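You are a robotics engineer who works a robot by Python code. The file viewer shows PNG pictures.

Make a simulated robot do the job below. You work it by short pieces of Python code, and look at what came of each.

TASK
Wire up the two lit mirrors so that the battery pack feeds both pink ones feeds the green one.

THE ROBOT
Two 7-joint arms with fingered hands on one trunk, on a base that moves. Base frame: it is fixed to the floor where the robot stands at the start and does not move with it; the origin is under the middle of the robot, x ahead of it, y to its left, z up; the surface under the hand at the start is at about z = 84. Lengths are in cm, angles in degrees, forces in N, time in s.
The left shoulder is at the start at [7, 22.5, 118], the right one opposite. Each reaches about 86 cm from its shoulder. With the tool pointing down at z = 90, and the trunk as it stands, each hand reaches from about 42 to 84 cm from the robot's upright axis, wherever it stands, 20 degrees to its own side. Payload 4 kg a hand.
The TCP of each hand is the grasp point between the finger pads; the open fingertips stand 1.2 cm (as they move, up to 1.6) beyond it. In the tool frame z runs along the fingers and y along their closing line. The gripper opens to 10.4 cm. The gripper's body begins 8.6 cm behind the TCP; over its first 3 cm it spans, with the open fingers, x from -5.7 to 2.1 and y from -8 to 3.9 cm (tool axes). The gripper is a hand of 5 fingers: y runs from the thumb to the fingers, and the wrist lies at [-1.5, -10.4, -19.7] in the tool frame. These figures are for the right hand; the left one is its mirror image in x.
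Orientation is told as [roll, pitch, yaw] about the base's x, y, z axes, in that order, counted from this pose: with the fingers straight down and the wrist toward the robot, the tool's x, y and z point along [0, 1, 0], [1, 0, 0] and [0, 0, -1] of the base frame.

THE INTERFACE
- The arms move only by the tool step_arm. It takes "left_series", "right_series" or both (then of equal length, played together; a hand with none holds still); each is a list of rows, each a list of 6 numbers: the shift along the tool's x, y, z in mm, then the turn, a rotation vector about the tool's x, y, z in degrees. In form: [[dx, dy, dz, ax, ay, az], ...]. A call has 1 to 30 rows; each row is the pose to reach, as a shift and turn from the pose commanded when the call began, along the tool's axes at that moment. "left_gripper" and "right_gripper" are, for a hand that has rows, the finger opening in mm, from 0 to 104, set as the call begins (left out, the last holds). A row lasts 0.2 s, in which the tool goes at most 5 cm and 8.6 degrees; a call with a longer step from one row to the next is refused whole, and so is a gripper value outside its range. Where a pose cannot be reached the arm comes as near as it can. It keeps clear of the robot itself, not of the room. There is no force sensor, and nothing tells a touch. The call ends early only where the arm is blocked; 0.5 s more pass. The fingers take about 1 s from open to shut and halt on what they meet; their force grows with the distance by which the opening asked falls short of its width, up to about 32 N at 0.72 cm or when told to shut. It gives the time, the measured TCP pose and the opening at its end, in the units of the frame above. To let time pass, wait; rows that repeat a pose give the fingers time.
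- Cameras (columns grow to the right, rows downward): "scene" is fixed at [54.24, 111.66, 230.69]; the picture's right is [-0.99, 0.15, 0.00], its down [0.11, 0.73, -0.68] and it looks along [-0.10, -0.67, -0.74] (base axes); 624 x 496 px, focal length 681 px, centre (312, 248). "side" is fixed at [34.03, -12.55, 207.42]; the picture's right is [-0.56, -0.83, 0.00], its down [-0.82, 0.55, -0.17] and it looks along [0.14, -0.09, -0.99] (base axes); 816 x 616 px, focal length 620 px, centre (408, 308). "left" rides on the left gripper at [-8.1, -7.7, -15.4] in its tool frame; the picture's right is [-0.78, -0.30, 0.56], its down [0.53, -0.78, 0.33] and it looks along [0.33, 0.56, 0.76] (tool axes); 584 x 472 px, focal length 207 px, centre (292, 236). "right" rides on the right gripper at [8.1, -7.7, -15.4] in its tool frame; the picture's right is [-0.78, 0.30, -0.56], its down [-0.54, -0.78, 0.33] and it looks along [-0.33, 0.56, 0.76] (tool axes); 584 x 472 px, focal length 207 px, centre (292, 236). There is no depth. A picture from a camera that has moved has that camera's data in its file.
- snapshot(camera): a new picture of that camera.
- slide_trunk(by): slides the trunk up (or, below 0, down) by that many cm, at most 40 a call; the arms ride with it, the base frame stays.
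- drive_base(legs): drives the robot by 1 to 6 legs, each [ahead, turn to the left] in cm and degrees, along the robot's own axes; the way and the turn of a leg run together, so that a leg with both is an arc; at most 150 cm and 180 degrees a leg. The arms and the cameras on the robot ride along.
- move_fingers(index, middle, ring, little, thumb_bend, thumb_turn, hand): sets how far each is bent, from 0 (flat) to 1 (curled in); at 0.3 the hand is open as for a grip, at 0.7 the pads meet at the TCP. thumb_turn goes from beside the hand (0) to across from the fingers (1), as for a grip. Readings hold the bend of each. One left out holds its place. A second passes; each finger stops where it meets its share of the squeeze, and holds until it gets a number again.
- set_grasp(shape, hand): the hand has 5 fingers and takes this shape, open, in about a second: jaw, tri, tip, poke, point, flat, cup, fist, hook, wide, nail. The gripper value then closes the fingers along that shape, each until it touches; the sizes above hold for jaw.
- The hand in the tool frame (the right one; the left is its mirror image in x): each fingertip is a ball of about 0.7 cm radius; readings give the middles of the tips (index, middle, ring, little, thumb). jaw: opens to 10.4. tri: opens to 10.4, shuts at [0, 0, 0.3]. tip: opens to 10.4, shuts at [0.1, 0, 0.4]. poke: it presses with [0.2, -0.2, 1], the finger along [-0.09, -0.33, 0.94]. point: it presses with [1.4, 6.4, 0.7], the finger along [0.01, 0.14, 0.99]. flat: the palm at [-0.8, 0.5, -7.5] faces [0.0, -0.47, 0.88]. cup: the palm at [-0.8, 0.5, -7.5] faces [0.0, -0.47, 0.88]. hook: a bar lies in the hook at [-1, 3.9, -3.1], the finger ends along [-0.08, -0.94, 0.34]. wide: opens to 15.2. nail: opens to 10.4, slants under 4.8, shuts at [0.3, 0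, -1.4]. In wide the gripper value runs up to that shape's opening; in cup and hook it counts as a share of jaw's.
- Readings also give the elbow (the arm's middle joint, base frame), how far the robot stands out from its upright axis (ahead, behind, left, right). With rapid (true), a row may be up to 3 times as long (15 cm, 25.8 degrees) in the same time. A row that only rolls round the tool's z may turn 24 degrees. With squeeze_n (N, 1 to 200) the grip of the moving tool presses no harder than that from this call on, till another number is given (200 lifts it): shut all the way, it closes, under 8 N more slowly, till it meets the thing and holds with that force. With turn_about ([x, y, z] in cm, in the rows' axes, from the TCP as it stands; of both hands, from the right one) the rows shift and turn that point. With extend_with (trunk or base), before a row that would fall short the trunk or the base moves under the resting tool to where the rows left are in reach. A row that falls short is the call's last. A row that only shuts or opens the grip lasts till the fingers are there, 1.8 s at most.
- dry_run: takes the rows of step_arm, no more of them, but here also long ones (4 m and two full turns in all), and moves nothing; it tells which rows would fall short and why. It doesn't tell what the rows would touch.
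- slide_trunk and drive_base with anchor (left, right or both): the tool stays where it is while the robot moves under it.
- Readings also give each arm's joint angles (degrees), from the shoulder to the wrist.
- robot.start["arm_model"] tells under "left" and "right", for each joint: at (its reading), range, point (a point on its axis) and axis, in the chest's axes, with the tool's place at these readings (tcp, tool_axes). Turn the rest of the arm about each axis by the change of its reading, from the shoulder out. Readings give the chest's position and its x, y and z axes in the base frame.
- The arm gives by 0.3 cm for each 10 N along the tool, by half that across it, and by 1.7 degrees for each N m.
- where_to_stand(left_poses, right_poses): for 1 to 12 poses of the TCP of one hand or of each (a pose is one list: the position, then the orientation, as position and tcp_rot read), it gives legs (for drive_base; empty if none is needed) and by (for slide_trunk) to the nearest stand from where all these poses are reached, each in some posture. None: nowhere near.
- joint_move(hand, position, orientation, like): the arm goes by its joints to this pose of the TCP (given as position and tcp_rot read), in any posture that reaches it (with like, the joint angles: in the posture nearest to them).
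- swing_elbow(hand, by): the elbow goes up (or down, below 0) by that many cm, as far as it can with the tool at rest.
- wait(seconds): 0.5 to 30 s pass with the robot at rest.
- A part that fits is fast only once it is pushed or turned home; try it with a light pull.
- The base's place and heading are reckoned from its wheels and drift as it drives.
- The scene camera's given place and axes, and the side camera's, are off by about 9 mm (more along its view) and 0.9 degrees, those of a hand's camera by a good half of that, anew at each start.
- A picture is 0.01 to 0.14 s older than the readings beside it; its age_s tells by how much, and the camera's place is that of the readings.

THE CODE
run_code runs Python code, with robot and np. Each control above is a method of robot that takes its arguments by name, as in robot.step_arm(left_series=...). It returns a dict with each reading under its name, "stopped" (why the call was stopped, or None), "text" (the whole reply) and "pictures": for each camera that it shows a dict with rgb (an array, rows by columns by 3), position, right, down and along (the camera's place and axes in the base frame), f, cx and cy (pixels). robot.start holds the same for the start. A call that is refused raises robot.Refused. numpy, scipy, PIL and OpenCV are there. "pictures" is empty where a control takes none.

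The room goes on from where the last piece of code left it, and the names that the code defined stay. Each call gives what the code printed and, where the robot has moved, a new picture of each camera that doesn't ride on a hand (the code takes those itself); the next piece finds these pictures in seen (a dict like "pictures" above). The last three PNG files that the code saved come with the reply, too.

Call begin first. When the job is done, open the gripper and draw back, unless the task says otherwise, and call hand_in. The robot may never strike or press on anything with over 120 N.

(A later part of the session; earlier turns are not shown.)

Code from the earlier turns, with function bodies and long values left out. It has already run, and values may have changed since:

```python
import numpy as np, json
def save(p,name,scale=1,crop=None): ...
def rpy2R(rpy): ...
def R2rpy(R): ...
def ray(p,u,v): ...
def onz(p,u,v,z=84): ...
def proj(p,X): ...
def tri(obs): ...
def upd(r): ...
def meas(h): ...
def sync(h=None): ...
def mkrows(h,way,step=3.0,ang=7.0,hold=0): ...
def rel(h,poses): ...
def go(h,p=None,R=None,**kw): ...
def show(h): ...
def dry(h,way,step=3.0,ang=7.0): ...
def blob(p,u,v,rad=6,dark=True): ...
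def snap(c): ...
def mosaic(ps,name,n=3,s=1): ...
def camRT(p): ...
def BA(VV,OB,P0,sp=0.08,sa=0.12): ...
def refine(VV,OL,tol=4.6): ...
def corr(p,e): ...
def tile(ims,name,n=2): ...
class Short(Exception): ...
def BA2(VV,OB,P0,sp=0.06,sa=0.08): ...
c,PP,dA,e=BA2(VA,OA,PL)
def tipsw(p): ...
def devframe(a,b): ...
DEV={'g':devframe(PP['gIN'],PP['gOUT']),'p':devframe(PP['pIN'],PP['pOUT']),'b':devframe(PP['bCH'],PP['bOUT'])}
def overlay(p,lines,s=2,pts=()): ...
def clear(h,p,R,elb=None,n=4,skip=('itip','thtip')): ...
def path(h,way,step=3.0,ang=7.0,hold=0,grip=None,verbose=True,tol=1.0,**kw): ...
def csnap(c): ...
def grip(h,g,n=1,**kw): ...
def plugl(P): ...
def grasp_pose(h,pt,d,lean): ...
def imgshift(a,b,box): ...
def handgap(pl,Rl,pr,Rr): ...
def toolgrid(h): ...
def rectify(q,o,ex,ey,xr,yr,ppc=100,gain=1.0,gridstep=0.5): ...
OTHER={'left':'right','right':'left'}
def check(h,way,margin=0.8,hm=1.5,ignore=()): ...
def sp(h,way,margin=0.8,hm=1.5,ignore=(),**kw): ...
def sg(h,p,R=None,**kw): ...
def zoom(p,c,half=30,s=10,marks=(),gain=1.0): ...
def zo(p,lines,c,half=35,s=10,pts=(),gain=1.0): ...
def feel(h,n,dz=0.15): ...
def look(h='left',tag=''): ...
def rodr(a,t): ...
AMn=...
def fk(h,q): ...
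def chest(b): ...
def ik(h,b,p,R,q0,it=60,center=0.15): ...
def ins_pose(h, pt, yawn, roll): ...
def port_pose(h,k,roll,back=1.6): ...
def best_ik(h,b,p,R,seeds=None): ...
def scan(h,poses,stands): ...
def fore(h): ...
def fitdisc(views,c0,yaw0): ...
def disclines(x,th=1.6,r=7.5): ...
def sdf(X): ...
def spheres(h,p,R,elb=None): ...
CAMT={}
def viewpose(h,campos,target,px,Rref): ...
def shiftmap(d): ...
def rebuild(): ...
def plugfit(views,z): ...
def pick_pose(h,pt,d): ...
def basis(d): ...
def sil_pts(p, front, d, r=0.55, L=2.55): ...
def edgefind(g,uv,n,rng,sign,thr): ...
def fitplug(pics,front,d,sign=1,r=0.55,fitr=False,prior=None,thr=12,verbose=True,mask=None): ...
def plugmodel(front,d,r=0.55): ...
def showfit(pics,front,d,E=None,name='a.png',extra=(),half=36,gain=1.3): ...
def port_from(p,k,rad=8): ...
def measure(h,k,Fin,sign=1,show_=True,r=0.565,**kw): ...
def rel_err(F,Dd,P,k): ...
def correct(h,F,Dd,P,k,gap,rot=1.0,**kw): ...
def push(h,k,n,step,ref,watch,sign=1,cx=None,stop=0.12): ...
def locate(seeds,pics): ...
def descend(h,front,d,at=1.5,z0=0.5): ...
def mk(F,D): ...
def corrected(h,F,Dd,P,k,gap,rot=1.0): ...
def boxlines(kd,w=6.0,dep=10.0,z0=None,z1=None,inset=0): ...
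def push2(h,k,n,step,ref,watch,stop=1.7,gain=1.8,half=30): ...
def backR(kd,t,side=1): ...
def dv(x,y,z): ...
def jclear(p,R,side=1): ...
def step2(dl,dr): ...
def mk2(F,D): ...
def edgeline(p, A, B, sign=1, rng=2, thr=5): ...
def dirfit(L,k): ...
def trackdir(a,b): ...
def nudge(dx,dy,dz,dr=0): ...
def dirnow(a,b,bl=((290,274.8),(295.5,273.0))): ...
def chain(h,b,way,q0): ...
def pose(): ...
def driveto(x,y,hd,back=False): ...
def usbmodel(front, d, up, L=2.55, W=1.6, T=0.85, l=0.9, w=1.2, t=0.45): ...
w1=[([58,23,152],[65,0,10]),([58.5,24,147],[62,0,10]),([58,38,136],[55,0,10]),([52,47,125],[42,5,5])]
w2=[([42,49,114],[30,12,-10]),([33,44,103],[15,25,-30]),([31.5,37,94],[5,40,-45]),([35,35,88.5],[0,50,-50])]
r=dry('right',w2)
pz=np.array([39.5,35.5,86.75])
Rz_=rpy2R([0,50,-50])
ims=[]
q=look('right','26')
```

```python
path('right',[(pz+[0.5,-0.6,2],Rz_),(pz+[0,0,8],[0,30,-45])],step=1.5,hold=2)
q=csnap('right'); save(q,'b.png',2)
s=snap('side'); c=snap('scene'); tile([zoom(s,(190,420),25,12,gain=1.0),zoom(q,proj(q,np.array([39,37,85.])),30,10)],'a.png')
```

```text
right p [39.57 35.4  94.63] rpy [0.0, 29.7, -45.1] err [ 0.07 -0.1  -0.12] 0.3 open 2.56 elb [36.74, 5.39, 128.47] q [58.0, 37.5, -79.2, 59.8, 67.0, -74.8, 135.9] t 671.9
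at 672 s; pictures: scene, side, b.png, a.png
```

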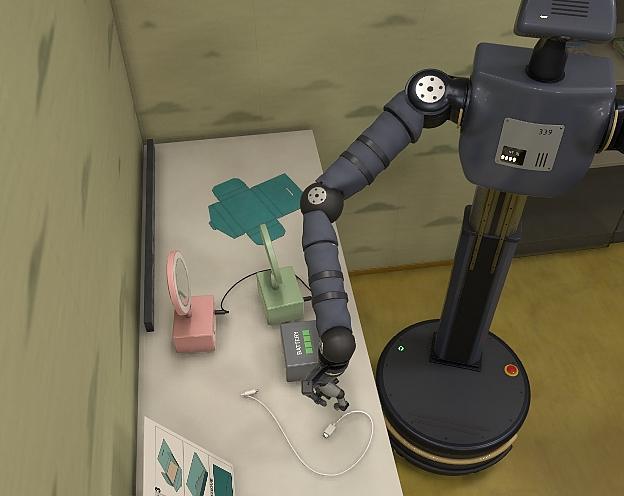

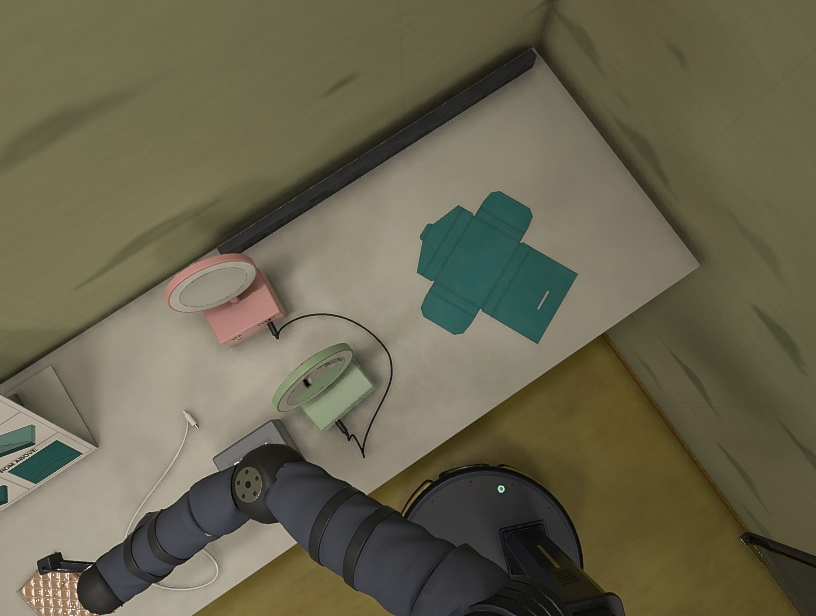

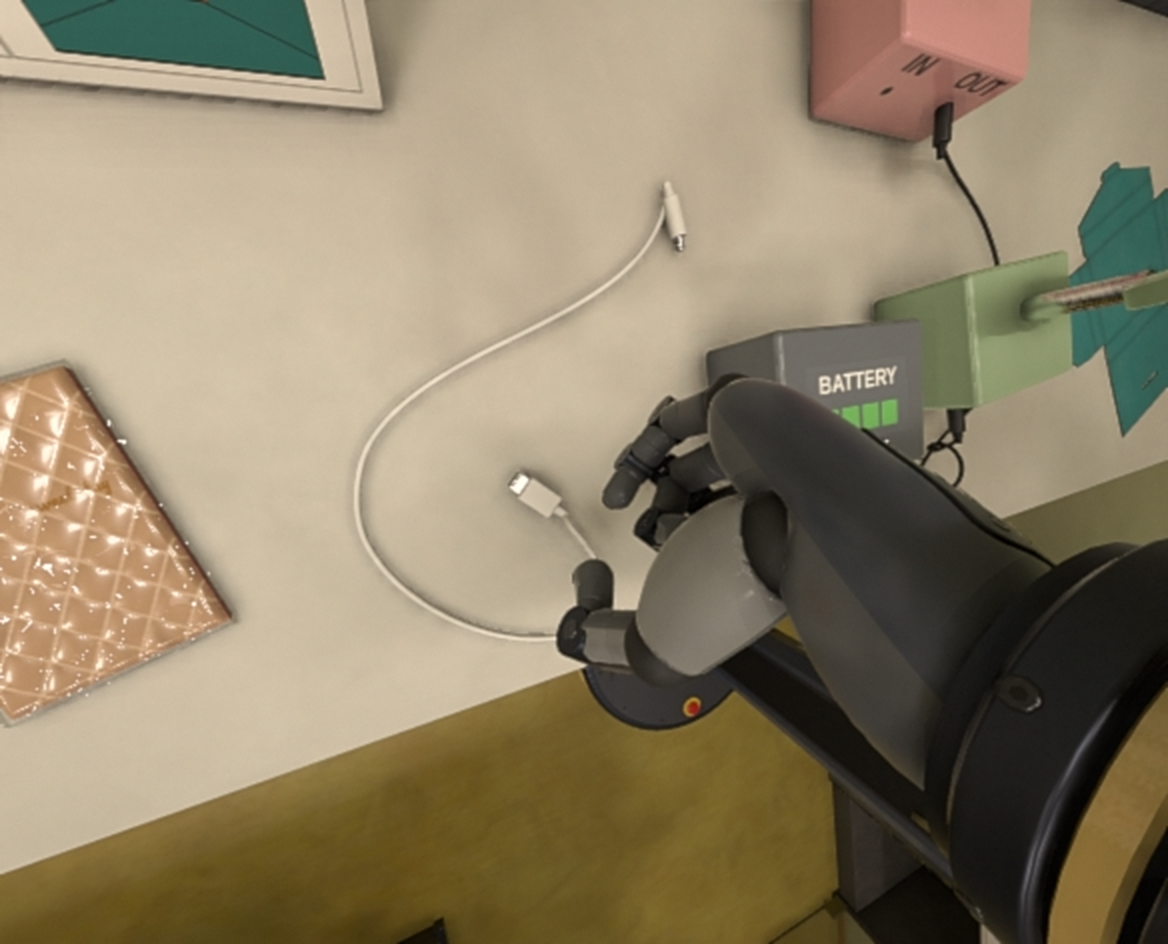

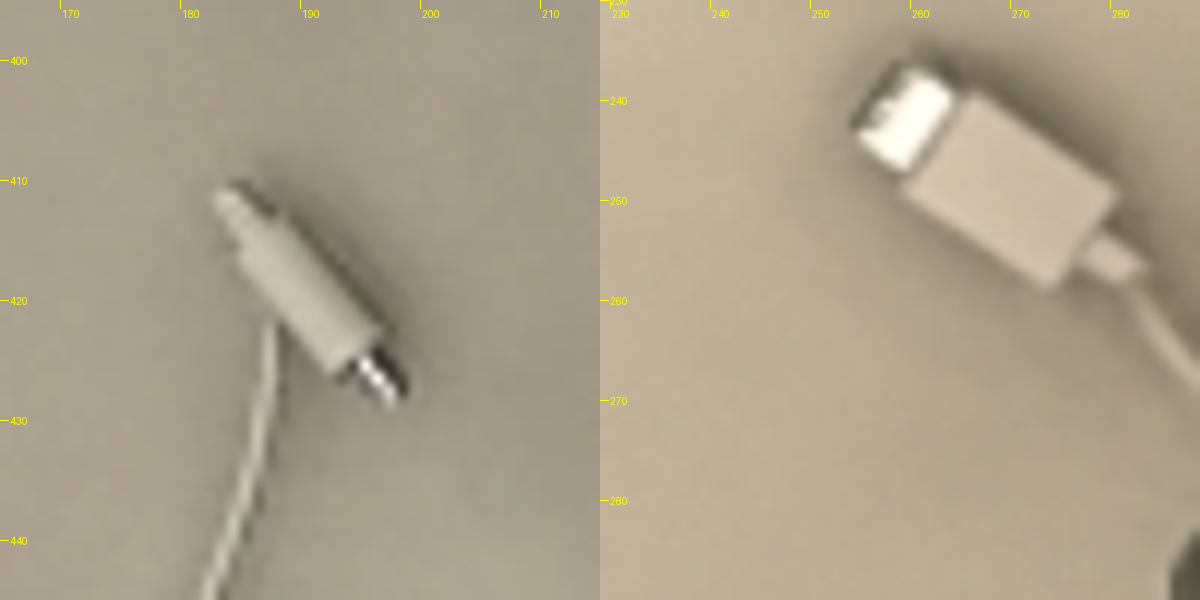

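```python
print(AMn['right']['rng'].T, AMn['left']['rng'].T)
pU,RU=port_pose('right','bOUT',0,back=1.6); print(pU,R2rpy(RU))
Rb=DEV['b'][1]
cams=[PP['bOUT']+Rb@np.array(o) for o in ([-12,14,4],[-6,19,5],[-16,8,3])]
VP=[viewpose('left',c,PP['bOUT']-1.5*Rb[:,0],(440,300),[0,-60,-40]) for c in cams]
for p,R in VP: print(p,R2rpy(R),clear('left',p,R,n=2),handgap(p,R,pU,RU))
for b in ([-15,40,0],[-15,48,0],[-20,47,0],[-12,52,-15],[-15,55,-10],[-12,45,-20]):
    print(b); chain('right',b,[([39.5,37.5,83.5],[0,0,-50],125),(pU,RU,125)],[60,30,-80,70,40,-60,100])
    chain('left',b,[(p,R,125) for p,R in VP],[40,20,-50,70,110,-20,-70])
```

```text
[[ -66.  -23. -147.    2. -164. -115. -172.]
 [ 170.  147.  147.  144.  164.  115.  172.]] [[ -66.  -23. -147.    2. -164. -115. -172.]
 [ 170.  147.  147.  144.  164.  115.  172.]]
[34.99 12.34 86.83] [  0.     0.   -90.73]
[42.33 18.96 94.01] [-13.45 -71.68 -37.94] [(-0.9, 'bbox', 'th2'), (2.0, 'table', 'wrist')] (np.float64(1.5), 'i2', 'stalk')
[44.53 18.11 93.19] [-32.54 -66.68 -41.6 ] [(-0.8, 'bbox', 'th2'), (1.8, 'table', 'wrist')] (np.float64(1.5), 'i1', 'cam')
[39.56 19.99 94.95] [ 12.44 -74.71 -40.07] [(0.1, 'bbox', 'th2'), (4.2, 'table', 'flange')] (np.float64(-1.5), 'i1', 'flange')
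[-15, 40, 0]
   [40. 38. 84.] [  0.   0. -50.] 125 err 0.0 m 14 [  61.    6.  -89.   77.   31. -101.  122.] [ 21.  16. 109.] [(1.3, 'table', 'i2'), (10.3, 'bbox', 'l')]
   [35. 12. 87.] [  0.   0. -91.] 125 err 0.0 m 7 [  68.   39.  -92.   96.   52. -108.  149.] [ 17.  -2. 115.] [(0.6, 'bbox', 'th2'), (4.7, 'table', 'i2')]
   [42. 19. 94.] [-13. -72. -38.] 125 err 0.0 m 2 [  15.  -21.  -17.   61.  123.  -36. -131.] [ 2. 50. 96.] [(-0.9, 'bbox', 'th2'), (2.0, 'table', 'wrist')]
   [45. 18. 93.] [-33. -67. -42.] 125 err 0.0 m 4 [  37.  -19.  -12.   32.  118.  -56. -114.] [ 12.  51. 101.] [(-0.8, 'bbox', 'th2'), (1.8, 'table', 'wrist')]
   [40. 20. 95.] [ 12. -75. -40.] 125 err 6.1 m 0 [   0.  -23.  -18.   70.  144.  -31. -172.] [-6. 49. 95.] [(0.1, 'bbox', 'th2'), (4.2, 'table', 'flange')]
[-15, 48, 0]
   [40. 38. 84.] [  0.   0. -50.] 125 err 0.0 m 15 [  59.   19.  -88.   87.   29. -100.  119.] [ 19.  17. 109.] [(1.3, 'table', 'i2'), (10.3, 'bbox', 'l')]
   [35. 12. 87.] [  0.   0. -91.] 125 err 0.0 m 10 [  63.   50.  -85.   96.   46. -105.  139.] [ 12.   2. 115.] [(0.6, 'bbox', 'th2'), (4.7, 'table', 'i2')]
   [42. 19. 94.] [-13. -72. -38.] 125 err 6.7 m 0 [  23.  -23.  -20.   43.  140.  -36. -151.] [ 6. 57. 98.] [(-0.9, 'bbox', 'th2'), (2.0, 'table', 'wrist')]
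   [45. 18. 93.] [-33. -67. -42.] 125 err 7.2 m 0 [  42.  -23.   -5.   20.  117.  -51. -123.] [ 14.  57. 104.] [(-0.8, 'bbox', 'th2'), (1.8, 'table', 'wrist')]
   [40. 20. 95.] [ 12. -75. -40.] 125 err 17.4 m 0 [   3.  -23.  -12.   60.  140.  -34. -172.] [-4. 57. 95.] [(0.1, 'bbox', 'th2'), (4.2, 'table', 'flange')]
[-20, 47, 0]
   [40. 38. 84.] [  0.   0. -50.] 125 err 0.0 m 20 [ 61.  14. -85.  74.  29. -95. 113.] [ 15.  19. 109.] [(1.3, 'table', 'i2'), (10.3, 'bbox', 'l')]
   [35. 12. 87.] [  0.   0. -91.] 125 err 0.0 m 12 [  65.   42.  -84.   84.   46. -103.  134.] [ 10.   4. 114.] [(0.6, 'bbox', 'th2'), (4.7, 'table', 'i2')]
   [42. 19. 94.] [-13. -72. -38.] 125 err 9.9 m 0 [  37.  -23.   -6.   25.  135.  -44. -152.] [  7.  56. 102.] [(-0.9, 'bbox', 'th2'), (2.0, 'table', 'wrist')]
   [45. 18. 93.] [-33. -67. -42.] 125 err 6.5 m 0 [  55.  -23.    1.    2.  121.  -55. -131.] [ 13.  57. 109.] [(-0.8, 'bbox', 'th2'), (1.8, 'table', 'wrist')]
   [40. 20. 95.] [ 12. -75. -40.] 125 err 102.8 m 0 [ 170.  -23.  -41.    2.   77. -108. -172.] [ -9.  55. 155.] [(0.1, 'bbox', 'th2'), (4.2, 'table', 'flange')]
[-12, 52, -15]
   [40. 38. 84.] [  0.   0. -50.] 125 err 0.0 m 18 [ 58.   8. -88.  83.  25. -97. 111.] [ 15.  18. 108.] [(1.3, 'table', 'i2'), (10.3, 'bbox', 'l')]
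   [35. 12. 87.] [  0.   0. -91.] 125 err 0.0 m 12 [  65.   35.  -86.   88.   41. -103.  130.] [  9.   5. 113.] [(0.6, 'bbox', 'th2'), (4.7, 'table', 'i2')]
   [42. 19. 94.] [-13. -72. -38.] 125 err 2.8 m 0 [  14.  -23.  -11.   61.  135.  -31. -151.] [ 6. 57. 96.] [(-0.9, 'bbox', 'th2'), (2.0, 'table', 'wrist')]
   [45. 18. 93.] [-33. -67. -42.] 125 err 0.0 m 4 [  30.  -19.   -9.   43.  120.  -44. -118.] [15. 57. 99.] [(-0.8, 'bbox', 'th2'), (1.8, 'table', 'wrist')]
   [40. 20. 95.] [ 12. -75. -40.] 125 err 16.2 m 0 [  -1.  -23.   -2.   70.  138.  -35. -172.] [-1. 59. 95.] [(0.1, 'bbox', 'th2'), (4.2, 'table', 'flange')]
[-15, 55, -10]
   [40. 38. 84.] [  0.   0. -50.] 125 err 0.0 m 21 [ 59.  16. -86.  83.  26. -94. 109.] [ 14.  20. 109.] [(1.3, 'table', 'i2'), (10.3, 'bbox', 'l')]
   [35. 12. 87.] [  0.   0. -91.] 125 err 0.0 m 15 [  63.   41.  -82.   85.   40. -100.  125.] [  7.   8. 113.] [(0.6, 'bbox', 'th2'), (4.7, 'table', 'i2')]
   [42. 19. 94.] [-13. -72. -38.] 125 err 9.4 m 0 [  27.  -23.  -10.   38.  143.  -36. -161.] [ 9. 60. 99.] [(-0.9, 'bbox', 'th2'), (2.0, 'table', 'wrist')]
   [45. 18. 93.] [-33. -67. -42.] 125 err 5.8 m 0 [  45.  -23.    4.   17.  117.  -49. -130.] [ 16.  59. 105.] [(-0.8, 'bbox', 'th2'), (1.8, 'table', 'wrist')]
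   [40. 20. 95.] [ 12. -75. -40.] 125 err 22.7 m 0 [   8.  -23.    2.   59.  137.  -36. -172.] [-0. 62. 95.] [(0.1, 'bbox', 'th2'), (4.2, 'table', 'flange')]
[-12, 45, -20]
   [40. 38. 84.] [  0.   0. -50.] 125 err 0.0 m 14 [ 57.  -9. -89.  70.  22. -97. 109.] [ 15.  19. 107.] [(1.3, 'table', 'i2'), (10.3, 'bbox', 'l')]
   [35. 12. 87.] [  0.   0. -91.] 125 err 0.0 m 8 [  67.   20.  -90.   84.   43. -107.  134.] [ 11.   2. 113.] [(0.6, 'bbox', 'th2'), (4.7, 'table', 'i2')]
   [42. 19. 94.] [-13. -72. -38.] 125 err 0.0 m 4 [   4.  -19.   -6.   79.  121.  -31. -132.] [ 3. 52. 94.] [(-0.9, 'bbox', 'th2'), (2.0, 'table', 'wrist')]
   [45. 18. 93.] [-33. -67. -42.] 125 err 0.0 m 15 [  18.   -8.   -7.   65.  115.  -44. -104.] [12. 55. 95.] [(-0.8, 'bbox', 'th2'), (1.8, 'table', 'wrist')]
   [40. 20. 95.] [ 12. -75. -40.] 125 err 6.9 m 0 [  -7.  -23.   -4.   83.  141.  -32. -172.] [-4. 52. 95.] [(0.1, 'bbox', 'th2'), (4.2, 'table', 'flange')]
at 672 s; pictures: none, as the robot has not moved
```

```python
def losclear(cam,tg,h,p,R,skip=()):
    X,r,nm=spheres(h,p,R); v=tg-cam; L=np.linalg.norm(v); v=v/L; t=np.clip((X-cam)@v,1.5 if skip else 0,L)
    d=np.linalg.norm(X-(cam+t[:,None]*v),axis=1)-r
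    for s in skip: d[nm.index(s)]=99
    return d.min(),nm[d.argmin()]
def viewsearch(h,tg,Rd,other,b,az,el,dist,n=4000,seed=0,q0=(20,0,-20,70,120,-30,-100),side=1,gap=2.5,top=6):
    rng=np.random.default_rng(seed); out=[]
    for i in range(n):
        A=np.radians(rng.uniform(*az)); E=np.radians(rng.uniform(*el)); D=rng.uniform(*dist)
        cam=tg+D*(Rd@np.array([-np.cos(A)*np.cos(E),side*np.sin(A)*np.cos(E),np.sin(E)]))
        px=(rng.uniform(60,524),rng.uniform(50,420))
        p,R=viewpose(h,cam,tg,px,[rng.uniform(-60,60),rng.uniform(-80,20),rng.uniform(-70,70)])
        if losclear(cam,tg,h,p,R,skip=('cam','stalk'))[0]<2.0: continue
        if min(losclear(cam,tg,OTHER[h],*o)[0] for o in other)<0.3: continue
        c=clear(h,p,R,n=1)[0]
        if c[0]<2.0: continue
        hg=min((handgap(p,R,*o) if h=='left' else handgap(*o,p,R))[0] for o in other)
        if hg<gap: continue
        q,e,m,elb=ik(h,b,p,R,q0,it=30)
        if e>0.3 or m<8: continue
        c2=clear(h,p,R,elb,n=1)[0]
        if c2[0]<2.0: continue
        out.append((D+0.1*np.degrees(E)+0.01*np.hypot(px[0]-292,px[1]-236)-0.05*min(m,30),p,R,np.degrees([A,E]).round(0),round(D,1),np.round(px),c2,round(hg,1),round(m),q.round(0)))
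    out.sort(key=lambda o:o[0])
    for o in out[:top]: print(o[1].round(1),R2rpy(o[2]).round(0),*o[3:])
    return out
import time; t0=time.time()
oth=[port_pose('right','bOUT',0,back=bk) for bk in (3.4,1.8)]
bS=[-13,48,-12,125]
o1=viewsearch('left',PP['bOUT']-0.3*Rb[:,0],Rb,oth,bS,(55,85),(3,25),(15,26),n=2500); print(time.time()-t0)
o2=viewsearch('left',PP['bOUT']-0.3*Rb[:,0],Rb,oth,bS,(15,50),(-8,25),(15,28),n=2500); print(time.time()-t0)
```

```text
[49.1 22.2 92.4] [ 44. -52. -93.] [78.  4.] 19.5 [454. 126.] (2.6, 'table', 'cam') 2.8 11 [  24.  -12.  -18.   62.  107.  -26. -134.]
[50.5 21.5 90.4] [ 13. -61. -71.] [84.  6.] 19.6 [497. 159.] (2.9, 'table', 'wrist') 5.2 9 [  31.  -14.  -10.   46.  113.  -36. -128.]
[48.5 27.3 89.6] [ 28. -47. -78.] [78.  6.] 24.3 [436. 111.] (3.1, 'table', 'th2') 7.0 30 [ 27.   7. -40.  73.  92.  -9. -89.]
[48.6 24.3 93.5] [ -2. -70. -65.] [84.  8.] 24.4 [497. 238.] (2.4, 'table', 'wrist') 4.8 11 [  29.  -12.   -7.   50.  116.  -49. -120.]
0.552483081817627
[27.6 27.  84.9] [ -3. -16.  -7.] [21. 23.] 25.1 [363. 114.] (3.6, 'table', 'i2') 6.9 14 [  11.   -9.  -60.   94.  139.   81. -117.]
[27.7 27.1 88.5] [  8. -22. -11.] [16. 24.] 26.0 [374. 135.] (7.4, 'bbox', 'i2') 4.8 10 [  12.  -13.  -63.   93.  130.   88. -124.]
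0.9645366668701172
at 672 s; pictures: none, as the robot has not moved
```

```python
wr=[([40,33,110],[0,10,-10]),([37,17,128],[0,0,40])]
r=dry('right',wr); print(check('right',wr))
sp('right',wr,step=3)
driveto(-13,48,-12)
r=upd(robot.slide_trunk(by=-17)); sync(); show('left'); show('right')
```

```text
every row is in reach
right fingertips at the last pose, as now bent (base frame): [[38.3, 18.5, 129.3], [37.2, 16.1, 132.6], [38.0, 14.6, 133.4], [38.7, 13.7, 134.1], [35.2, 15.8, 129.4]]
((10.1, 'bbox', 'l'), (np.float64(51.2), 'cam', 'cam'), np.True_)
right p [ 36.95  17.12 127.75] rpy [-0.3, 0.1, 40.0] err [-0.05  0.12 -0.25] 0.3 open 2.56 elb [41.57, -19.18, 142.62] q [88.8, 87.9, -76.6, 137.3, 63.2, -88.6, 73.9] t 675.5
[[0, np.float64(23.508518345403047)], [np.float64(53.86030077895963), 0], [0, np.float64(-101.80851834540303)]]
None [-12.33  47.37 -10.6 ]
left p [ 32.9   80.45 113.89] rpy [-0.1, -0.1, 0.4] err [0. 0. 0.] 0.0 open 2.28 elb [-0.01, 101.77, 125.47] q [96.8, 101.8, -77.0, 134.7, 77.2, -78.1, 44.7] t 686.7
right p [ 21.72   4.34 110.82] rpy [-0.1, 0.1, -36.7] err [0. 0. 0.] 0.0 open 2.56 elb [-12.4, -8.41, 125.94] q [89.4, 88.0, -76.9, 137.2, 63.4, -88.6, 73.8] t 686.7
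at 687 s; pictures: scene, side
```

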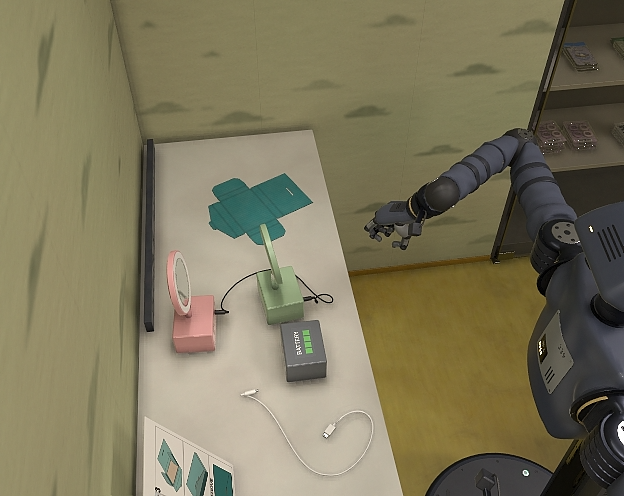

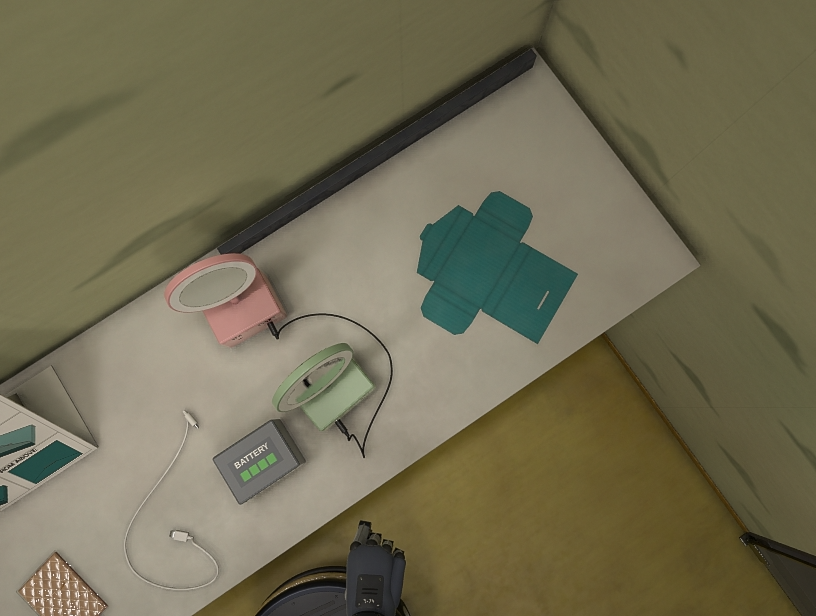

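```python
sg('right',[28,13,102],[0,-25,-20],hold=2)
q=csnap('right'); overlay(q,boxlines('b',w=6.3)+boxlines('g',w=6.3),2,list(PP.values())).save('a.png'); v1=q
```

```text
TEXT: ['right hand out of reach, approached as far as the arm can: row 3 (row 3: joint 4 at its end (1 is at the shoulder); short by 1.8 cm and 4.0 degrees)']
right p [ 24.79   8.17 106.78] rpy [0.9, -11.3, -29.5] err [-3.21 -4.83  4.78] 16.5 open 2.56 elb [-10.31, -8.78, 124.98] q [80.5, 84.1, -83.5, 143.8, 39.2, -80.1, 83.6] t 688.1
Traceback (most recent call last):
  File "code167", line 1, in <module>
    sg('right',[28,13,102],[0,-25,-20],hold=2)
    ~~^^^^^^^^^^^^^^^^^^^^^^^^^^^^^^^^^^^^^^^^
  File "code41", line 19, in sg
    def sg(h,p,R=None,**kw): return sp(h,[(p,R)],**kw)
                                    ~~^^^^^^^^^^^^^^^^
  File "code41", line 18, in sp
    return path(h,way,**kw)
  File "code22", line 16, in path
    show(h); sync(h); raise Short(h)
                      ^^^^^^^^^^^^^^
Short: right
at 688 s; pictures: scene, side
```

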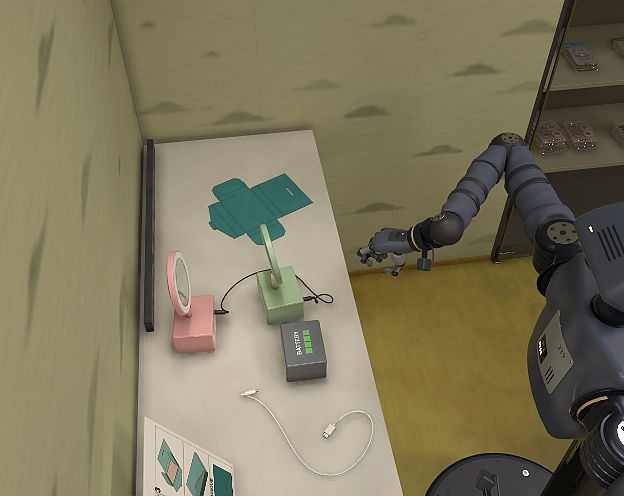

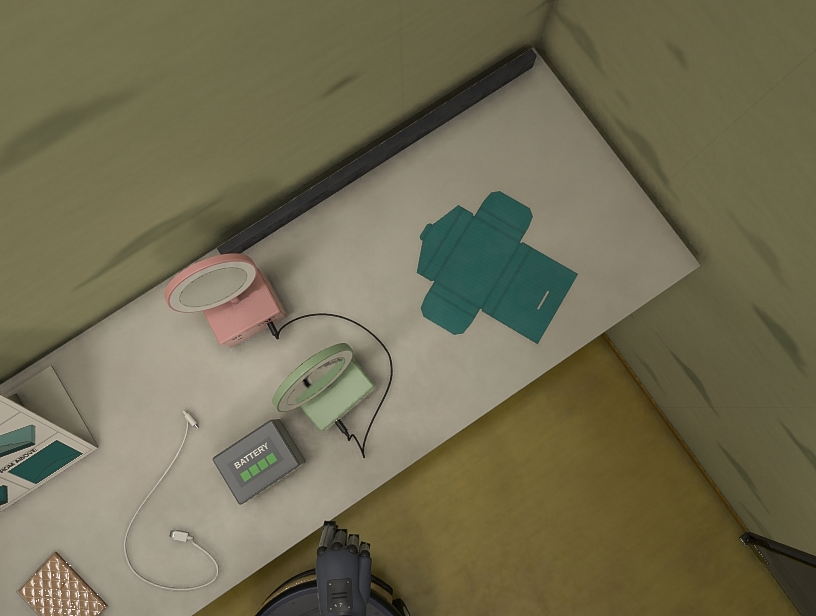

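```python
q=csnap('right'); overlay(q,boxlines('b',w=6.3)+boxlines('g',w=6.3),2,list(PP.values())).save('a.png'); v1=q
bS=list(pose())+[125.7]; mid=(PP['bOUT']+PP['bCH'])/2
def viewsearchR(tg,Rd,b,az,el,dist,n=3000,seed=0,top=4):
    h='right'; rng=np.random.default_rng(seed); out=[]
    for i in range(n):
        A=np.radians(rng.uniform(*az)); E=np.radians(rng.uniform(*el)); D=rng.uniform(*dist)
        cam=tg+D*(Rd@np.array([-np.cos(A)*np.cos(E),np.sin(A)*np.cos(E),np.sin(E)]))
        px=(rng.uniform(110,420),rng.uniform(90,380))
        p,R=viewpose(h,cam,tg,px,[rng.uniform(-30,60),rng.uniform(-60,20),rng.uniform(-80,40)])
        if min(losclear(cam,t,h,p,R,skip=('cam','stalk'))[0] for t in (tg+3.5*Rd[:,1],tg-3.5*Rd[:,1]))<1.5: continue
        if clear(h,p,R,n=1)[0][0]<4.5: continue
        q,e,m,elb=ik(h,b,p,R,[60,50,-80,100,40,-70,80],it=30)
        if e>0.3 or m<12: continue
        out.append((D+0.1*np.degrees(E)+0.01*np.hypot(px[0]-292,px[1]-236)-0.05*min(m,30),p,R,np.degrees([A,E]).round(0),round(D,1),np.round(px),clear(h,p,R,elb,n=1),round(m),q.round(0)))
    out.sort(key=lambda o:o[0])
    for o in out[:top]: print(o[1].round(1),R2rpy(o[2]).round(0),*o[3:])
    return out
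oA=viewsearchR(mid,Rb,bS,(-45,-15),(15,50),(13,25)); print(); oB=viewsearchR(mid,Rb,bS,(25,60),(15,50),(13,25))
```

```text
[37.4  5.3 93.3] [-25. -52.  29.] [-16.  16.] 18.6 [155. 221.] [(5.7, 'bbox', 'th2')] 26 [ 30.  70. -71.  98. -95. -39. 146.]
[38.   3.2 93.5] [-11. -44.  10.] [-17.  30.] 18.4 [113. 223.] [(6.0, 'gbox', 'i2')] 41 [ 26.  71. -62. 103. -65. -28. 127.]
[ 37.2  10.  100.5] [-47. -73.  86.] [-34.  17.] 20.5 [128. 367.] [(5.3, 'bbox', 'th2')] 41 [ 11.  25.  10.  73. -43.  74.  68.]
[38.3  4.  92.9] [-10. -32.  14.] [-20.  38.] 19.4 [143. 216.] [(5.5, 'gbox', 'i2')] 40 [ 35.  72. -64. 104. -24. -15.  89.]

[39.5 12.9 99.4] [-77. -26.  16.] [58. 16.] 13.8 [119. 283.] [(4.9, 'table', 'cam')] 14 [  52.   37.  -92.  106.  -40. -101.   41.]
[38.6  9.7 97.1] [-65. -19.   5.] [54. 24.] 13.5 [153. 238.] [(4.9, 'bbox', 'th2')] 14 [  58.   41.  -93.  108.  -21. -101.   46.]
[33.   8.6 94.5] [ 11. -70. -63.] [55. 18.] 14.1 [162. 328.] [(5.1, 'bbox', 'th2')] 13 [  18.   35.  -62.   99.  -73. -102.  103.]
[37.4  9.  98.2] [-51. -54.   5.] [47. 24.] 13.5 [115. 326.] [(4.5, 'bbox', 'th2')] 22 [ 40.  48. -83. 110. -53. -93.  79.]
at 688 s; pictures: a.png
```

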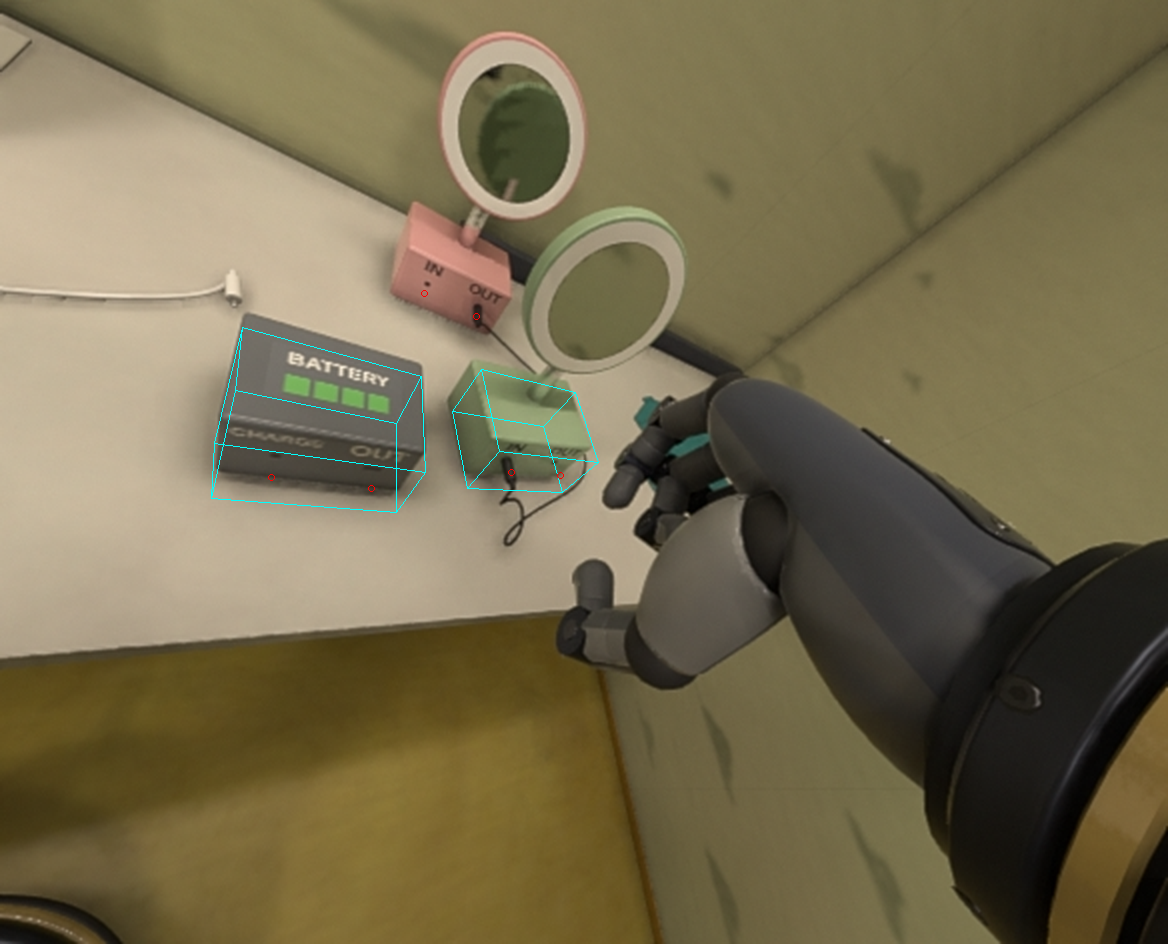

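```python
def fitmap(obs):
    A=np.array([PP[k][:2] for k in obs]); B=np.array([obs[k][:2] for k in obs]); a,b=A.mean(0),B.mean(0)
    H=(A-a).T@(B-b); t=np.arctan2(H[0,1]-H[1,0],H[0,0]+H[1,1]); Q=np.array([[np.cos(t),-np.sin(t)],[np.sin(t),np.cos(t)]])
    print('turn',np.degrees(t).round(2),'shift',b-a,'res',((A-a)@Q.T+b-B).round(2).tolist())
    for k in PP: PP[k]=np.r_[Q@(PP[k][:2]-a)+b,PP[k][2]]
    rebuild()
fitmap({'pIN':onz(v1,213.7,142,88.1),'bCH':onz(v1,137.5,227.5,88.1),'bOUT':onz(v1,185,233.5,88.1)})
Rb=DEV['b'][1]; mid=(PP['bOUT']+PP['bCH'])/2
for p_,R_ in (([37,4,96],[0,-40,-20]),([36,8,95],[0,-45,-50]),([37,2,95],[0,-35,0]),([35,12,96],[0,-40,-70])):
    R_=rpy2R(R_); p_=np.array(p_,float); cam=p_+R_@CAMT['right'][0]; v=(R_@CAMT['right'][1]).T@(mid-cam)
    q_,e,m,el=ik('right',bS,p_,R_,[60,50,-80,100,40,-70,80]); print(p_,cam.round(1),(292+207*v[0]/v[2]).round(),(236+207*v[1]/v[2]).round(),e.round(1),m.round(),q_.round(),clear('right',p_,R_,n=2))
```

```text
turn -0.78 shift [ 1.9  -0.11] res [[-0.07, 0.04], [0.11, 0.05], [-0.04, -0.09]]
[37.  4. 96.] [ 25.1  16.8 102.2] 96.0 290.0 0.0 27.0 [ 33.  69. -66. 117. -27. -56. 102.] [(7.4, 'bbox', 'th2'), (8.4, 'gdisc', 'i2')]
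[36.  8. 95.] [31.8 25.4 99.8] 154.0 330.0 0.0 23.0 [ 19.  36. -48. 112. -44. -92.  85.] [(5.4, 'bbox', 'th2'), (9.0, 'table', 'th2')]
[37.  2. 95.] [ 22.   10.  102.5] 116.0 235.0 0.0 36.0 [ 25.  75. -54. 108. -29. -20. 104.] [(7.7, 'gbox', 'i2'), (8.0, 'gdisc', 'i2')]
[35. 12. 96.] [ 37.2  29.4 102.2] 188.0 328.0 0.0 22.0 [ 11.   1. -26. 104. -70. -93.  66.] [(5.8, 'bbox', 'th2'), (10.4, 'table', 'th2')]
at 688 s; pictures: none, as the robot has not moved
```

```python
V=[]
for p_,R_ in (([37,2,95.5],[0,-38,5]),([37,4,95],[0,-52,-20]),([36,8,95],[0,-48,-50])):
    w=[(p_,R_)] if V else [([33,4,102],[0,-22,-15]),(p_,R_)]
    r=dry('right',w)
    if 'every row' not in r['text']: break
    sp('right',w,step=2.5,hold=2); V.append(csnap('right'))
tile([zo(v,[],mid,50,6,pts=[PP['bOUT'],PP['bCH']],gain=2.0) for v in V],'a.png',3)
```

```text
every row is in reach
right fingertips at the last pose, as now bent (base frame): [[37.7, 2.5, 97.8], [33.9, 1.1, 98.9], [33.3, -0.7, 99.4], [32.9, -1.8, 99.9], [34.5, 2.1, 95.3]]
right p [36.91  2.07 95.37] rpy [-0.1, -38.1, 5.4] err [-0.09  0.07 -0.13] 0.4 open 2.56 elb [-9.29, -8.36, 119.81] q [46.7, 79.1, -79.9, 104.9, -62.3, -19.0, 139.9] t 690.8
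every row is in reach
right fingertips at the last pose, as now bent (base frame): [[37.2, 4.4, 97.4], [33.0, 4.7, 97.5], [31.7, 3.4, 97.8], [30.7, 2.6, 98.1], [34.8, 5.2, 94.2]]
right p [36.93  3.99 94.83] rpy [-0.5, -52.3, -19.6] err [-0.07 -0.01 -0.17] 0.4 open 2.56 elb [-5.65, -6.33, 114.14] q [39.1, 67.0, -81.8, 111.6, -48.6, -64.5, 120.2] t 692.3
every row is in reach
right fingertips at the last pose, as now bent (base frame): [[36.4, 8.1, 97.4], [33.0, 10.5, 97.8], [31.2, 10.0, 98.1], [29.9, 9.7, 98.5], [34.5, 10.2, 94.4]]
right p [35.86  8.1  95.01] rpy [-0.2, -48.1, -49.7] err [-0.14  0.1   0.01] 0.2 open 2.56 elb [1.63, -0.31, 106.81] q [38.7, 45.5, -76.0, 111.7, -33.9, -103.1, 100.6] t 693.9
at 694 s; pictures: scene, side, a.png
```

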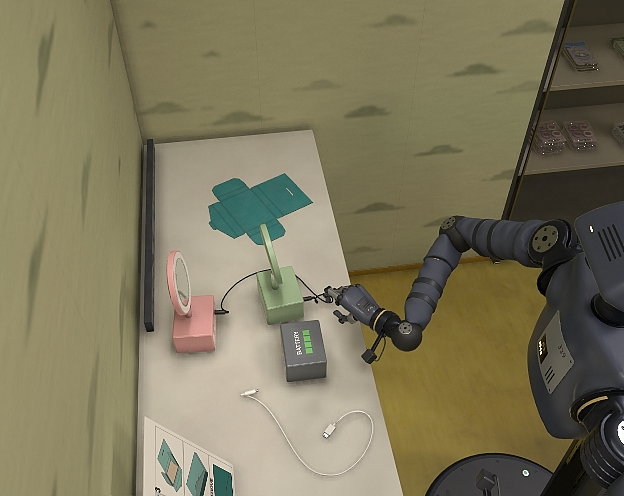

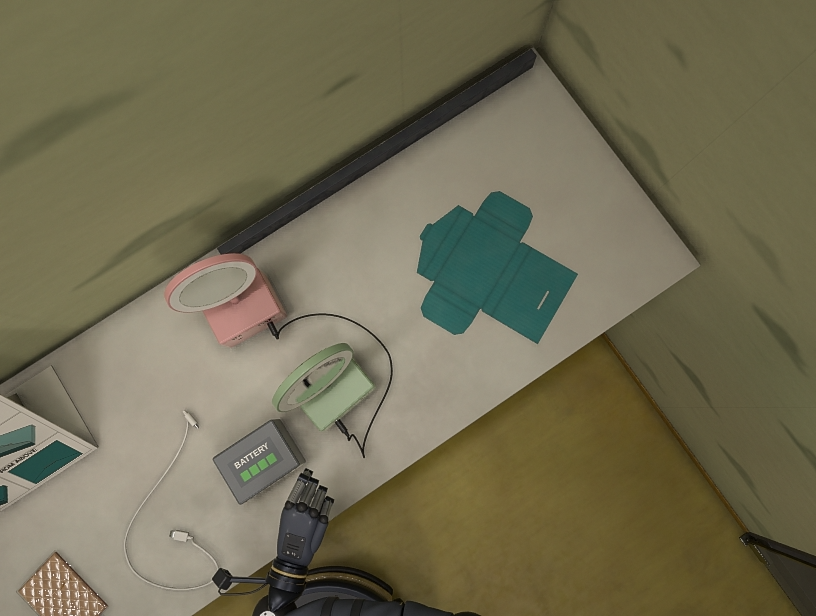

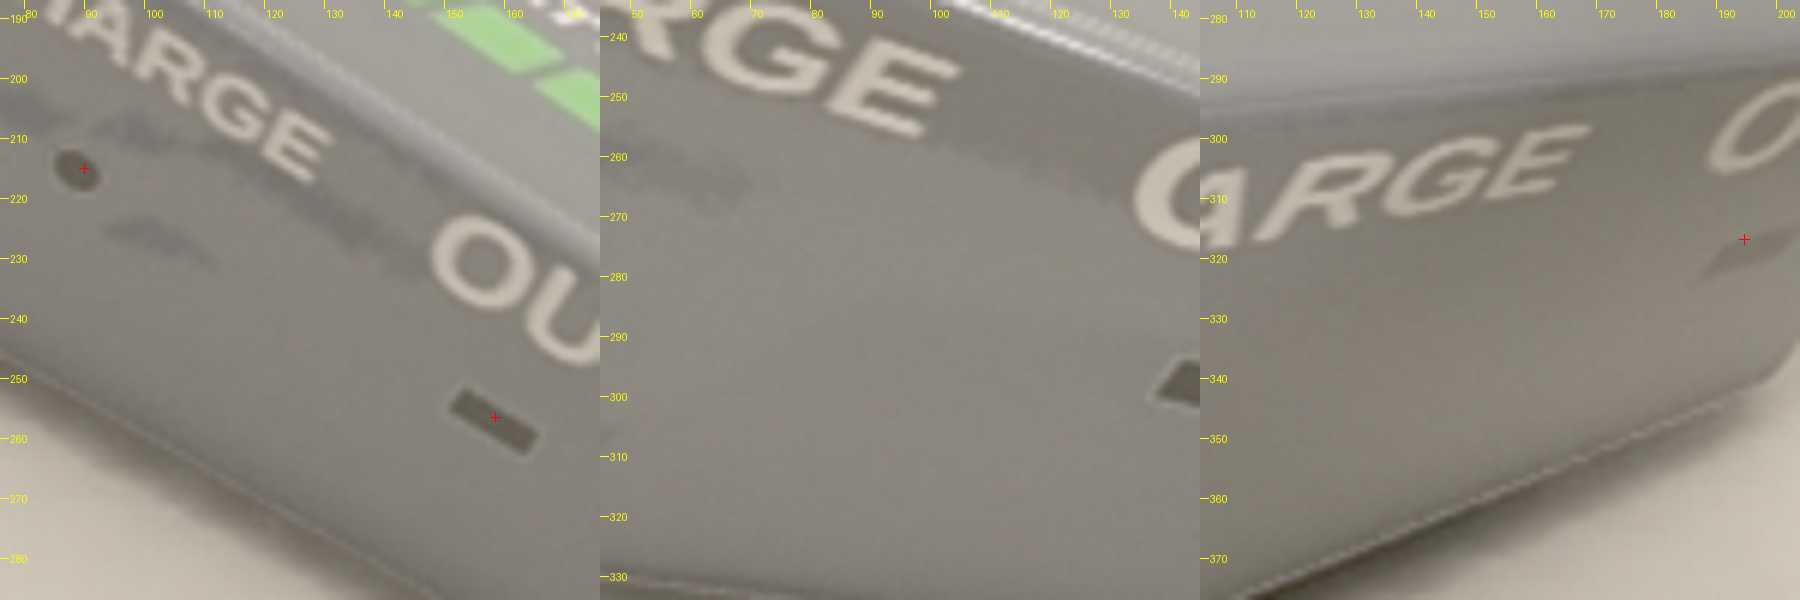

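```python
seeds={kk:[(i,*(proj(v,PP[kk])-0.5),(13 if kk=='bOUT' else 9)) for i,v in enumerate(V)] for kk in ('bOUT','bCH')}
print(seeds)
new=locate(seeds,V)
tile([rectify(v,new['bOUT'],-Rb[:,1],-Rb[:,2],(-1.5,1.5),(-1,1),ppc=150,gain=2.0) for v in V]+[rectify(v,new['bCH'],-Rb[:,1],-Rb[:,2],(-1.5,1.5),(-1,1),ppc=150,gain=2.0) for v in V],'a.png',3)
```

```text
{'bOUT': [(0, np.float64(158.02873563185028), np.float64(256.03768861401204), 13), (1, np.float64(150.6306679912892), np.float64(297.83690476895015), 13), (2, np.float64(194.32963101463204), np.float64(316.4391414837383), 13)], 'bCH': [(0, np.float64(89.6356578749475), np.float64(214.54427161991194), 9), (1, np.float64(17.381439011618284), np.float64(264.70746204733575), 9), (2, np.float64(88.46841355705382), np.float64(343.2891570629904), 9)]}
bOUT [38.72 12.49 88.04] [-0.11  0.01 -0.04] [array([-0.7, -0. ]), array([1. , 0.3]), array([-0.4, -0.4])]
bCH [38.79 18.91 88.06] [-0.21  0.01  0.02] [array([-0.9, -0. ]), array([1.5, 0.2]), array([-0.3, -0.6])]
at 694 s; pictures: a.png
```

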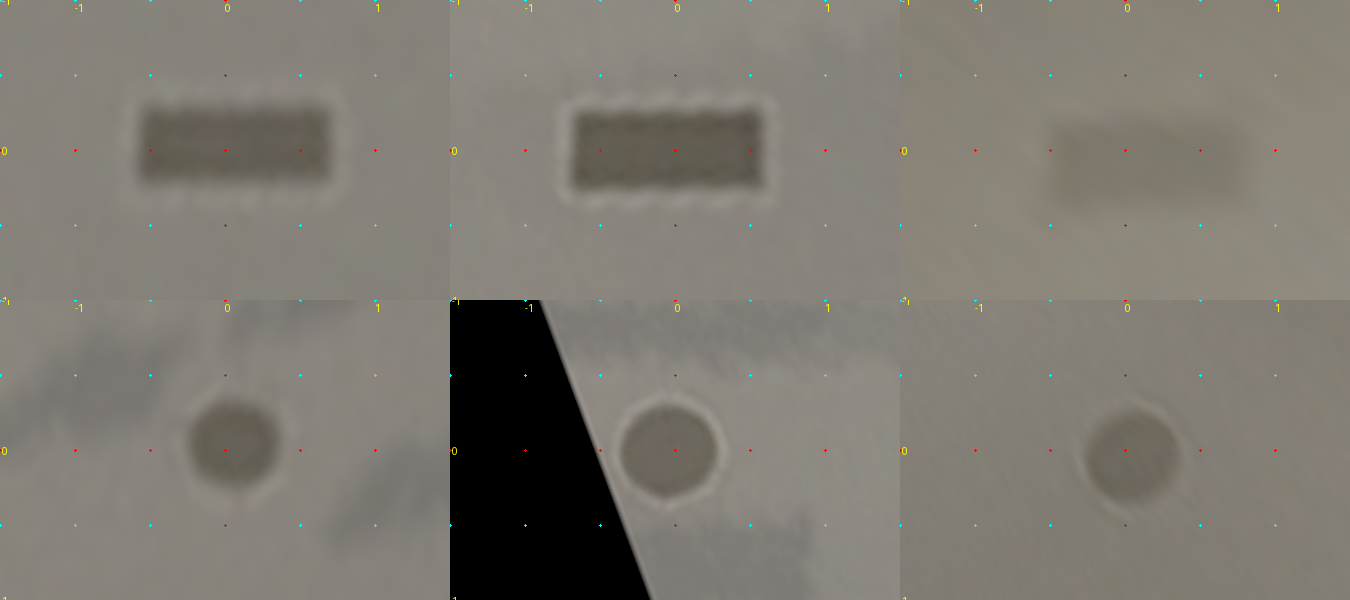

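```python
d_=(new['bOUT']+new['bCH'])/2-mid; shiftmap(d_*np.array([1,1,0])); PP['bOUT']=new['bOUT']+[-0.02,0,0.01]; PP['bCH']=new['bCH']+[0.02,0,-0.01]; rebuild(); Rb=DEV['b'][1]; print(np.degrees(np.arctan2(Rb[1,0],Rb[0,0])))
w=[([35,16,100],[0,-20,-50]),([38,28,99],[0,0,-50]),([41,37,90],[0,0,-50])]
r=dry('right',w); print(check('right',w)); sp('right',w,step=2.5,hold=2); grip('right',27,n=2)
q1=csnap('right'); save(q1,'b.png',2); zoom(q1,proj(q1,np.array([41.5,37.3,85.])),36,14,gain=1.0).save('a.png')
```

```text
-0.9250850028427406
every row is in reach
right fingertips at the last pose, as now bent (base frame): [[42.4, 35.8, 91.3], [40.0, 37.0, 94.6], [38.5, 36.1, 95.4], [37.6, 35.5, 96.1], [39.7, 38.9, 91.4]]
((5.8, 'bbox', 'th2'), (np.float64(29.3), 'cam', 'wrist'), np.True_)
right p [40.94 37.13 89.82] rpy [0.1, -0.1, -49.4] err [-0.06  0.13 -0.18] 0.6 open 2.56 elb [10.02, 25.84, 99.11] q [33.3, -6.2, -45.2, 86.3, -18.6, -108.3, 75.2] t 697.5
27 open 2.66 idx [0.34, 2.12, -1.4] th [0.22, -2.12, -1.49] mid [-0.81, -0.46, -4.75] [0.71, 0.93, 0.95, 0.96, 0.5, 1.0]
at 698 s; pictures: scene, side, b.png, a.png
```

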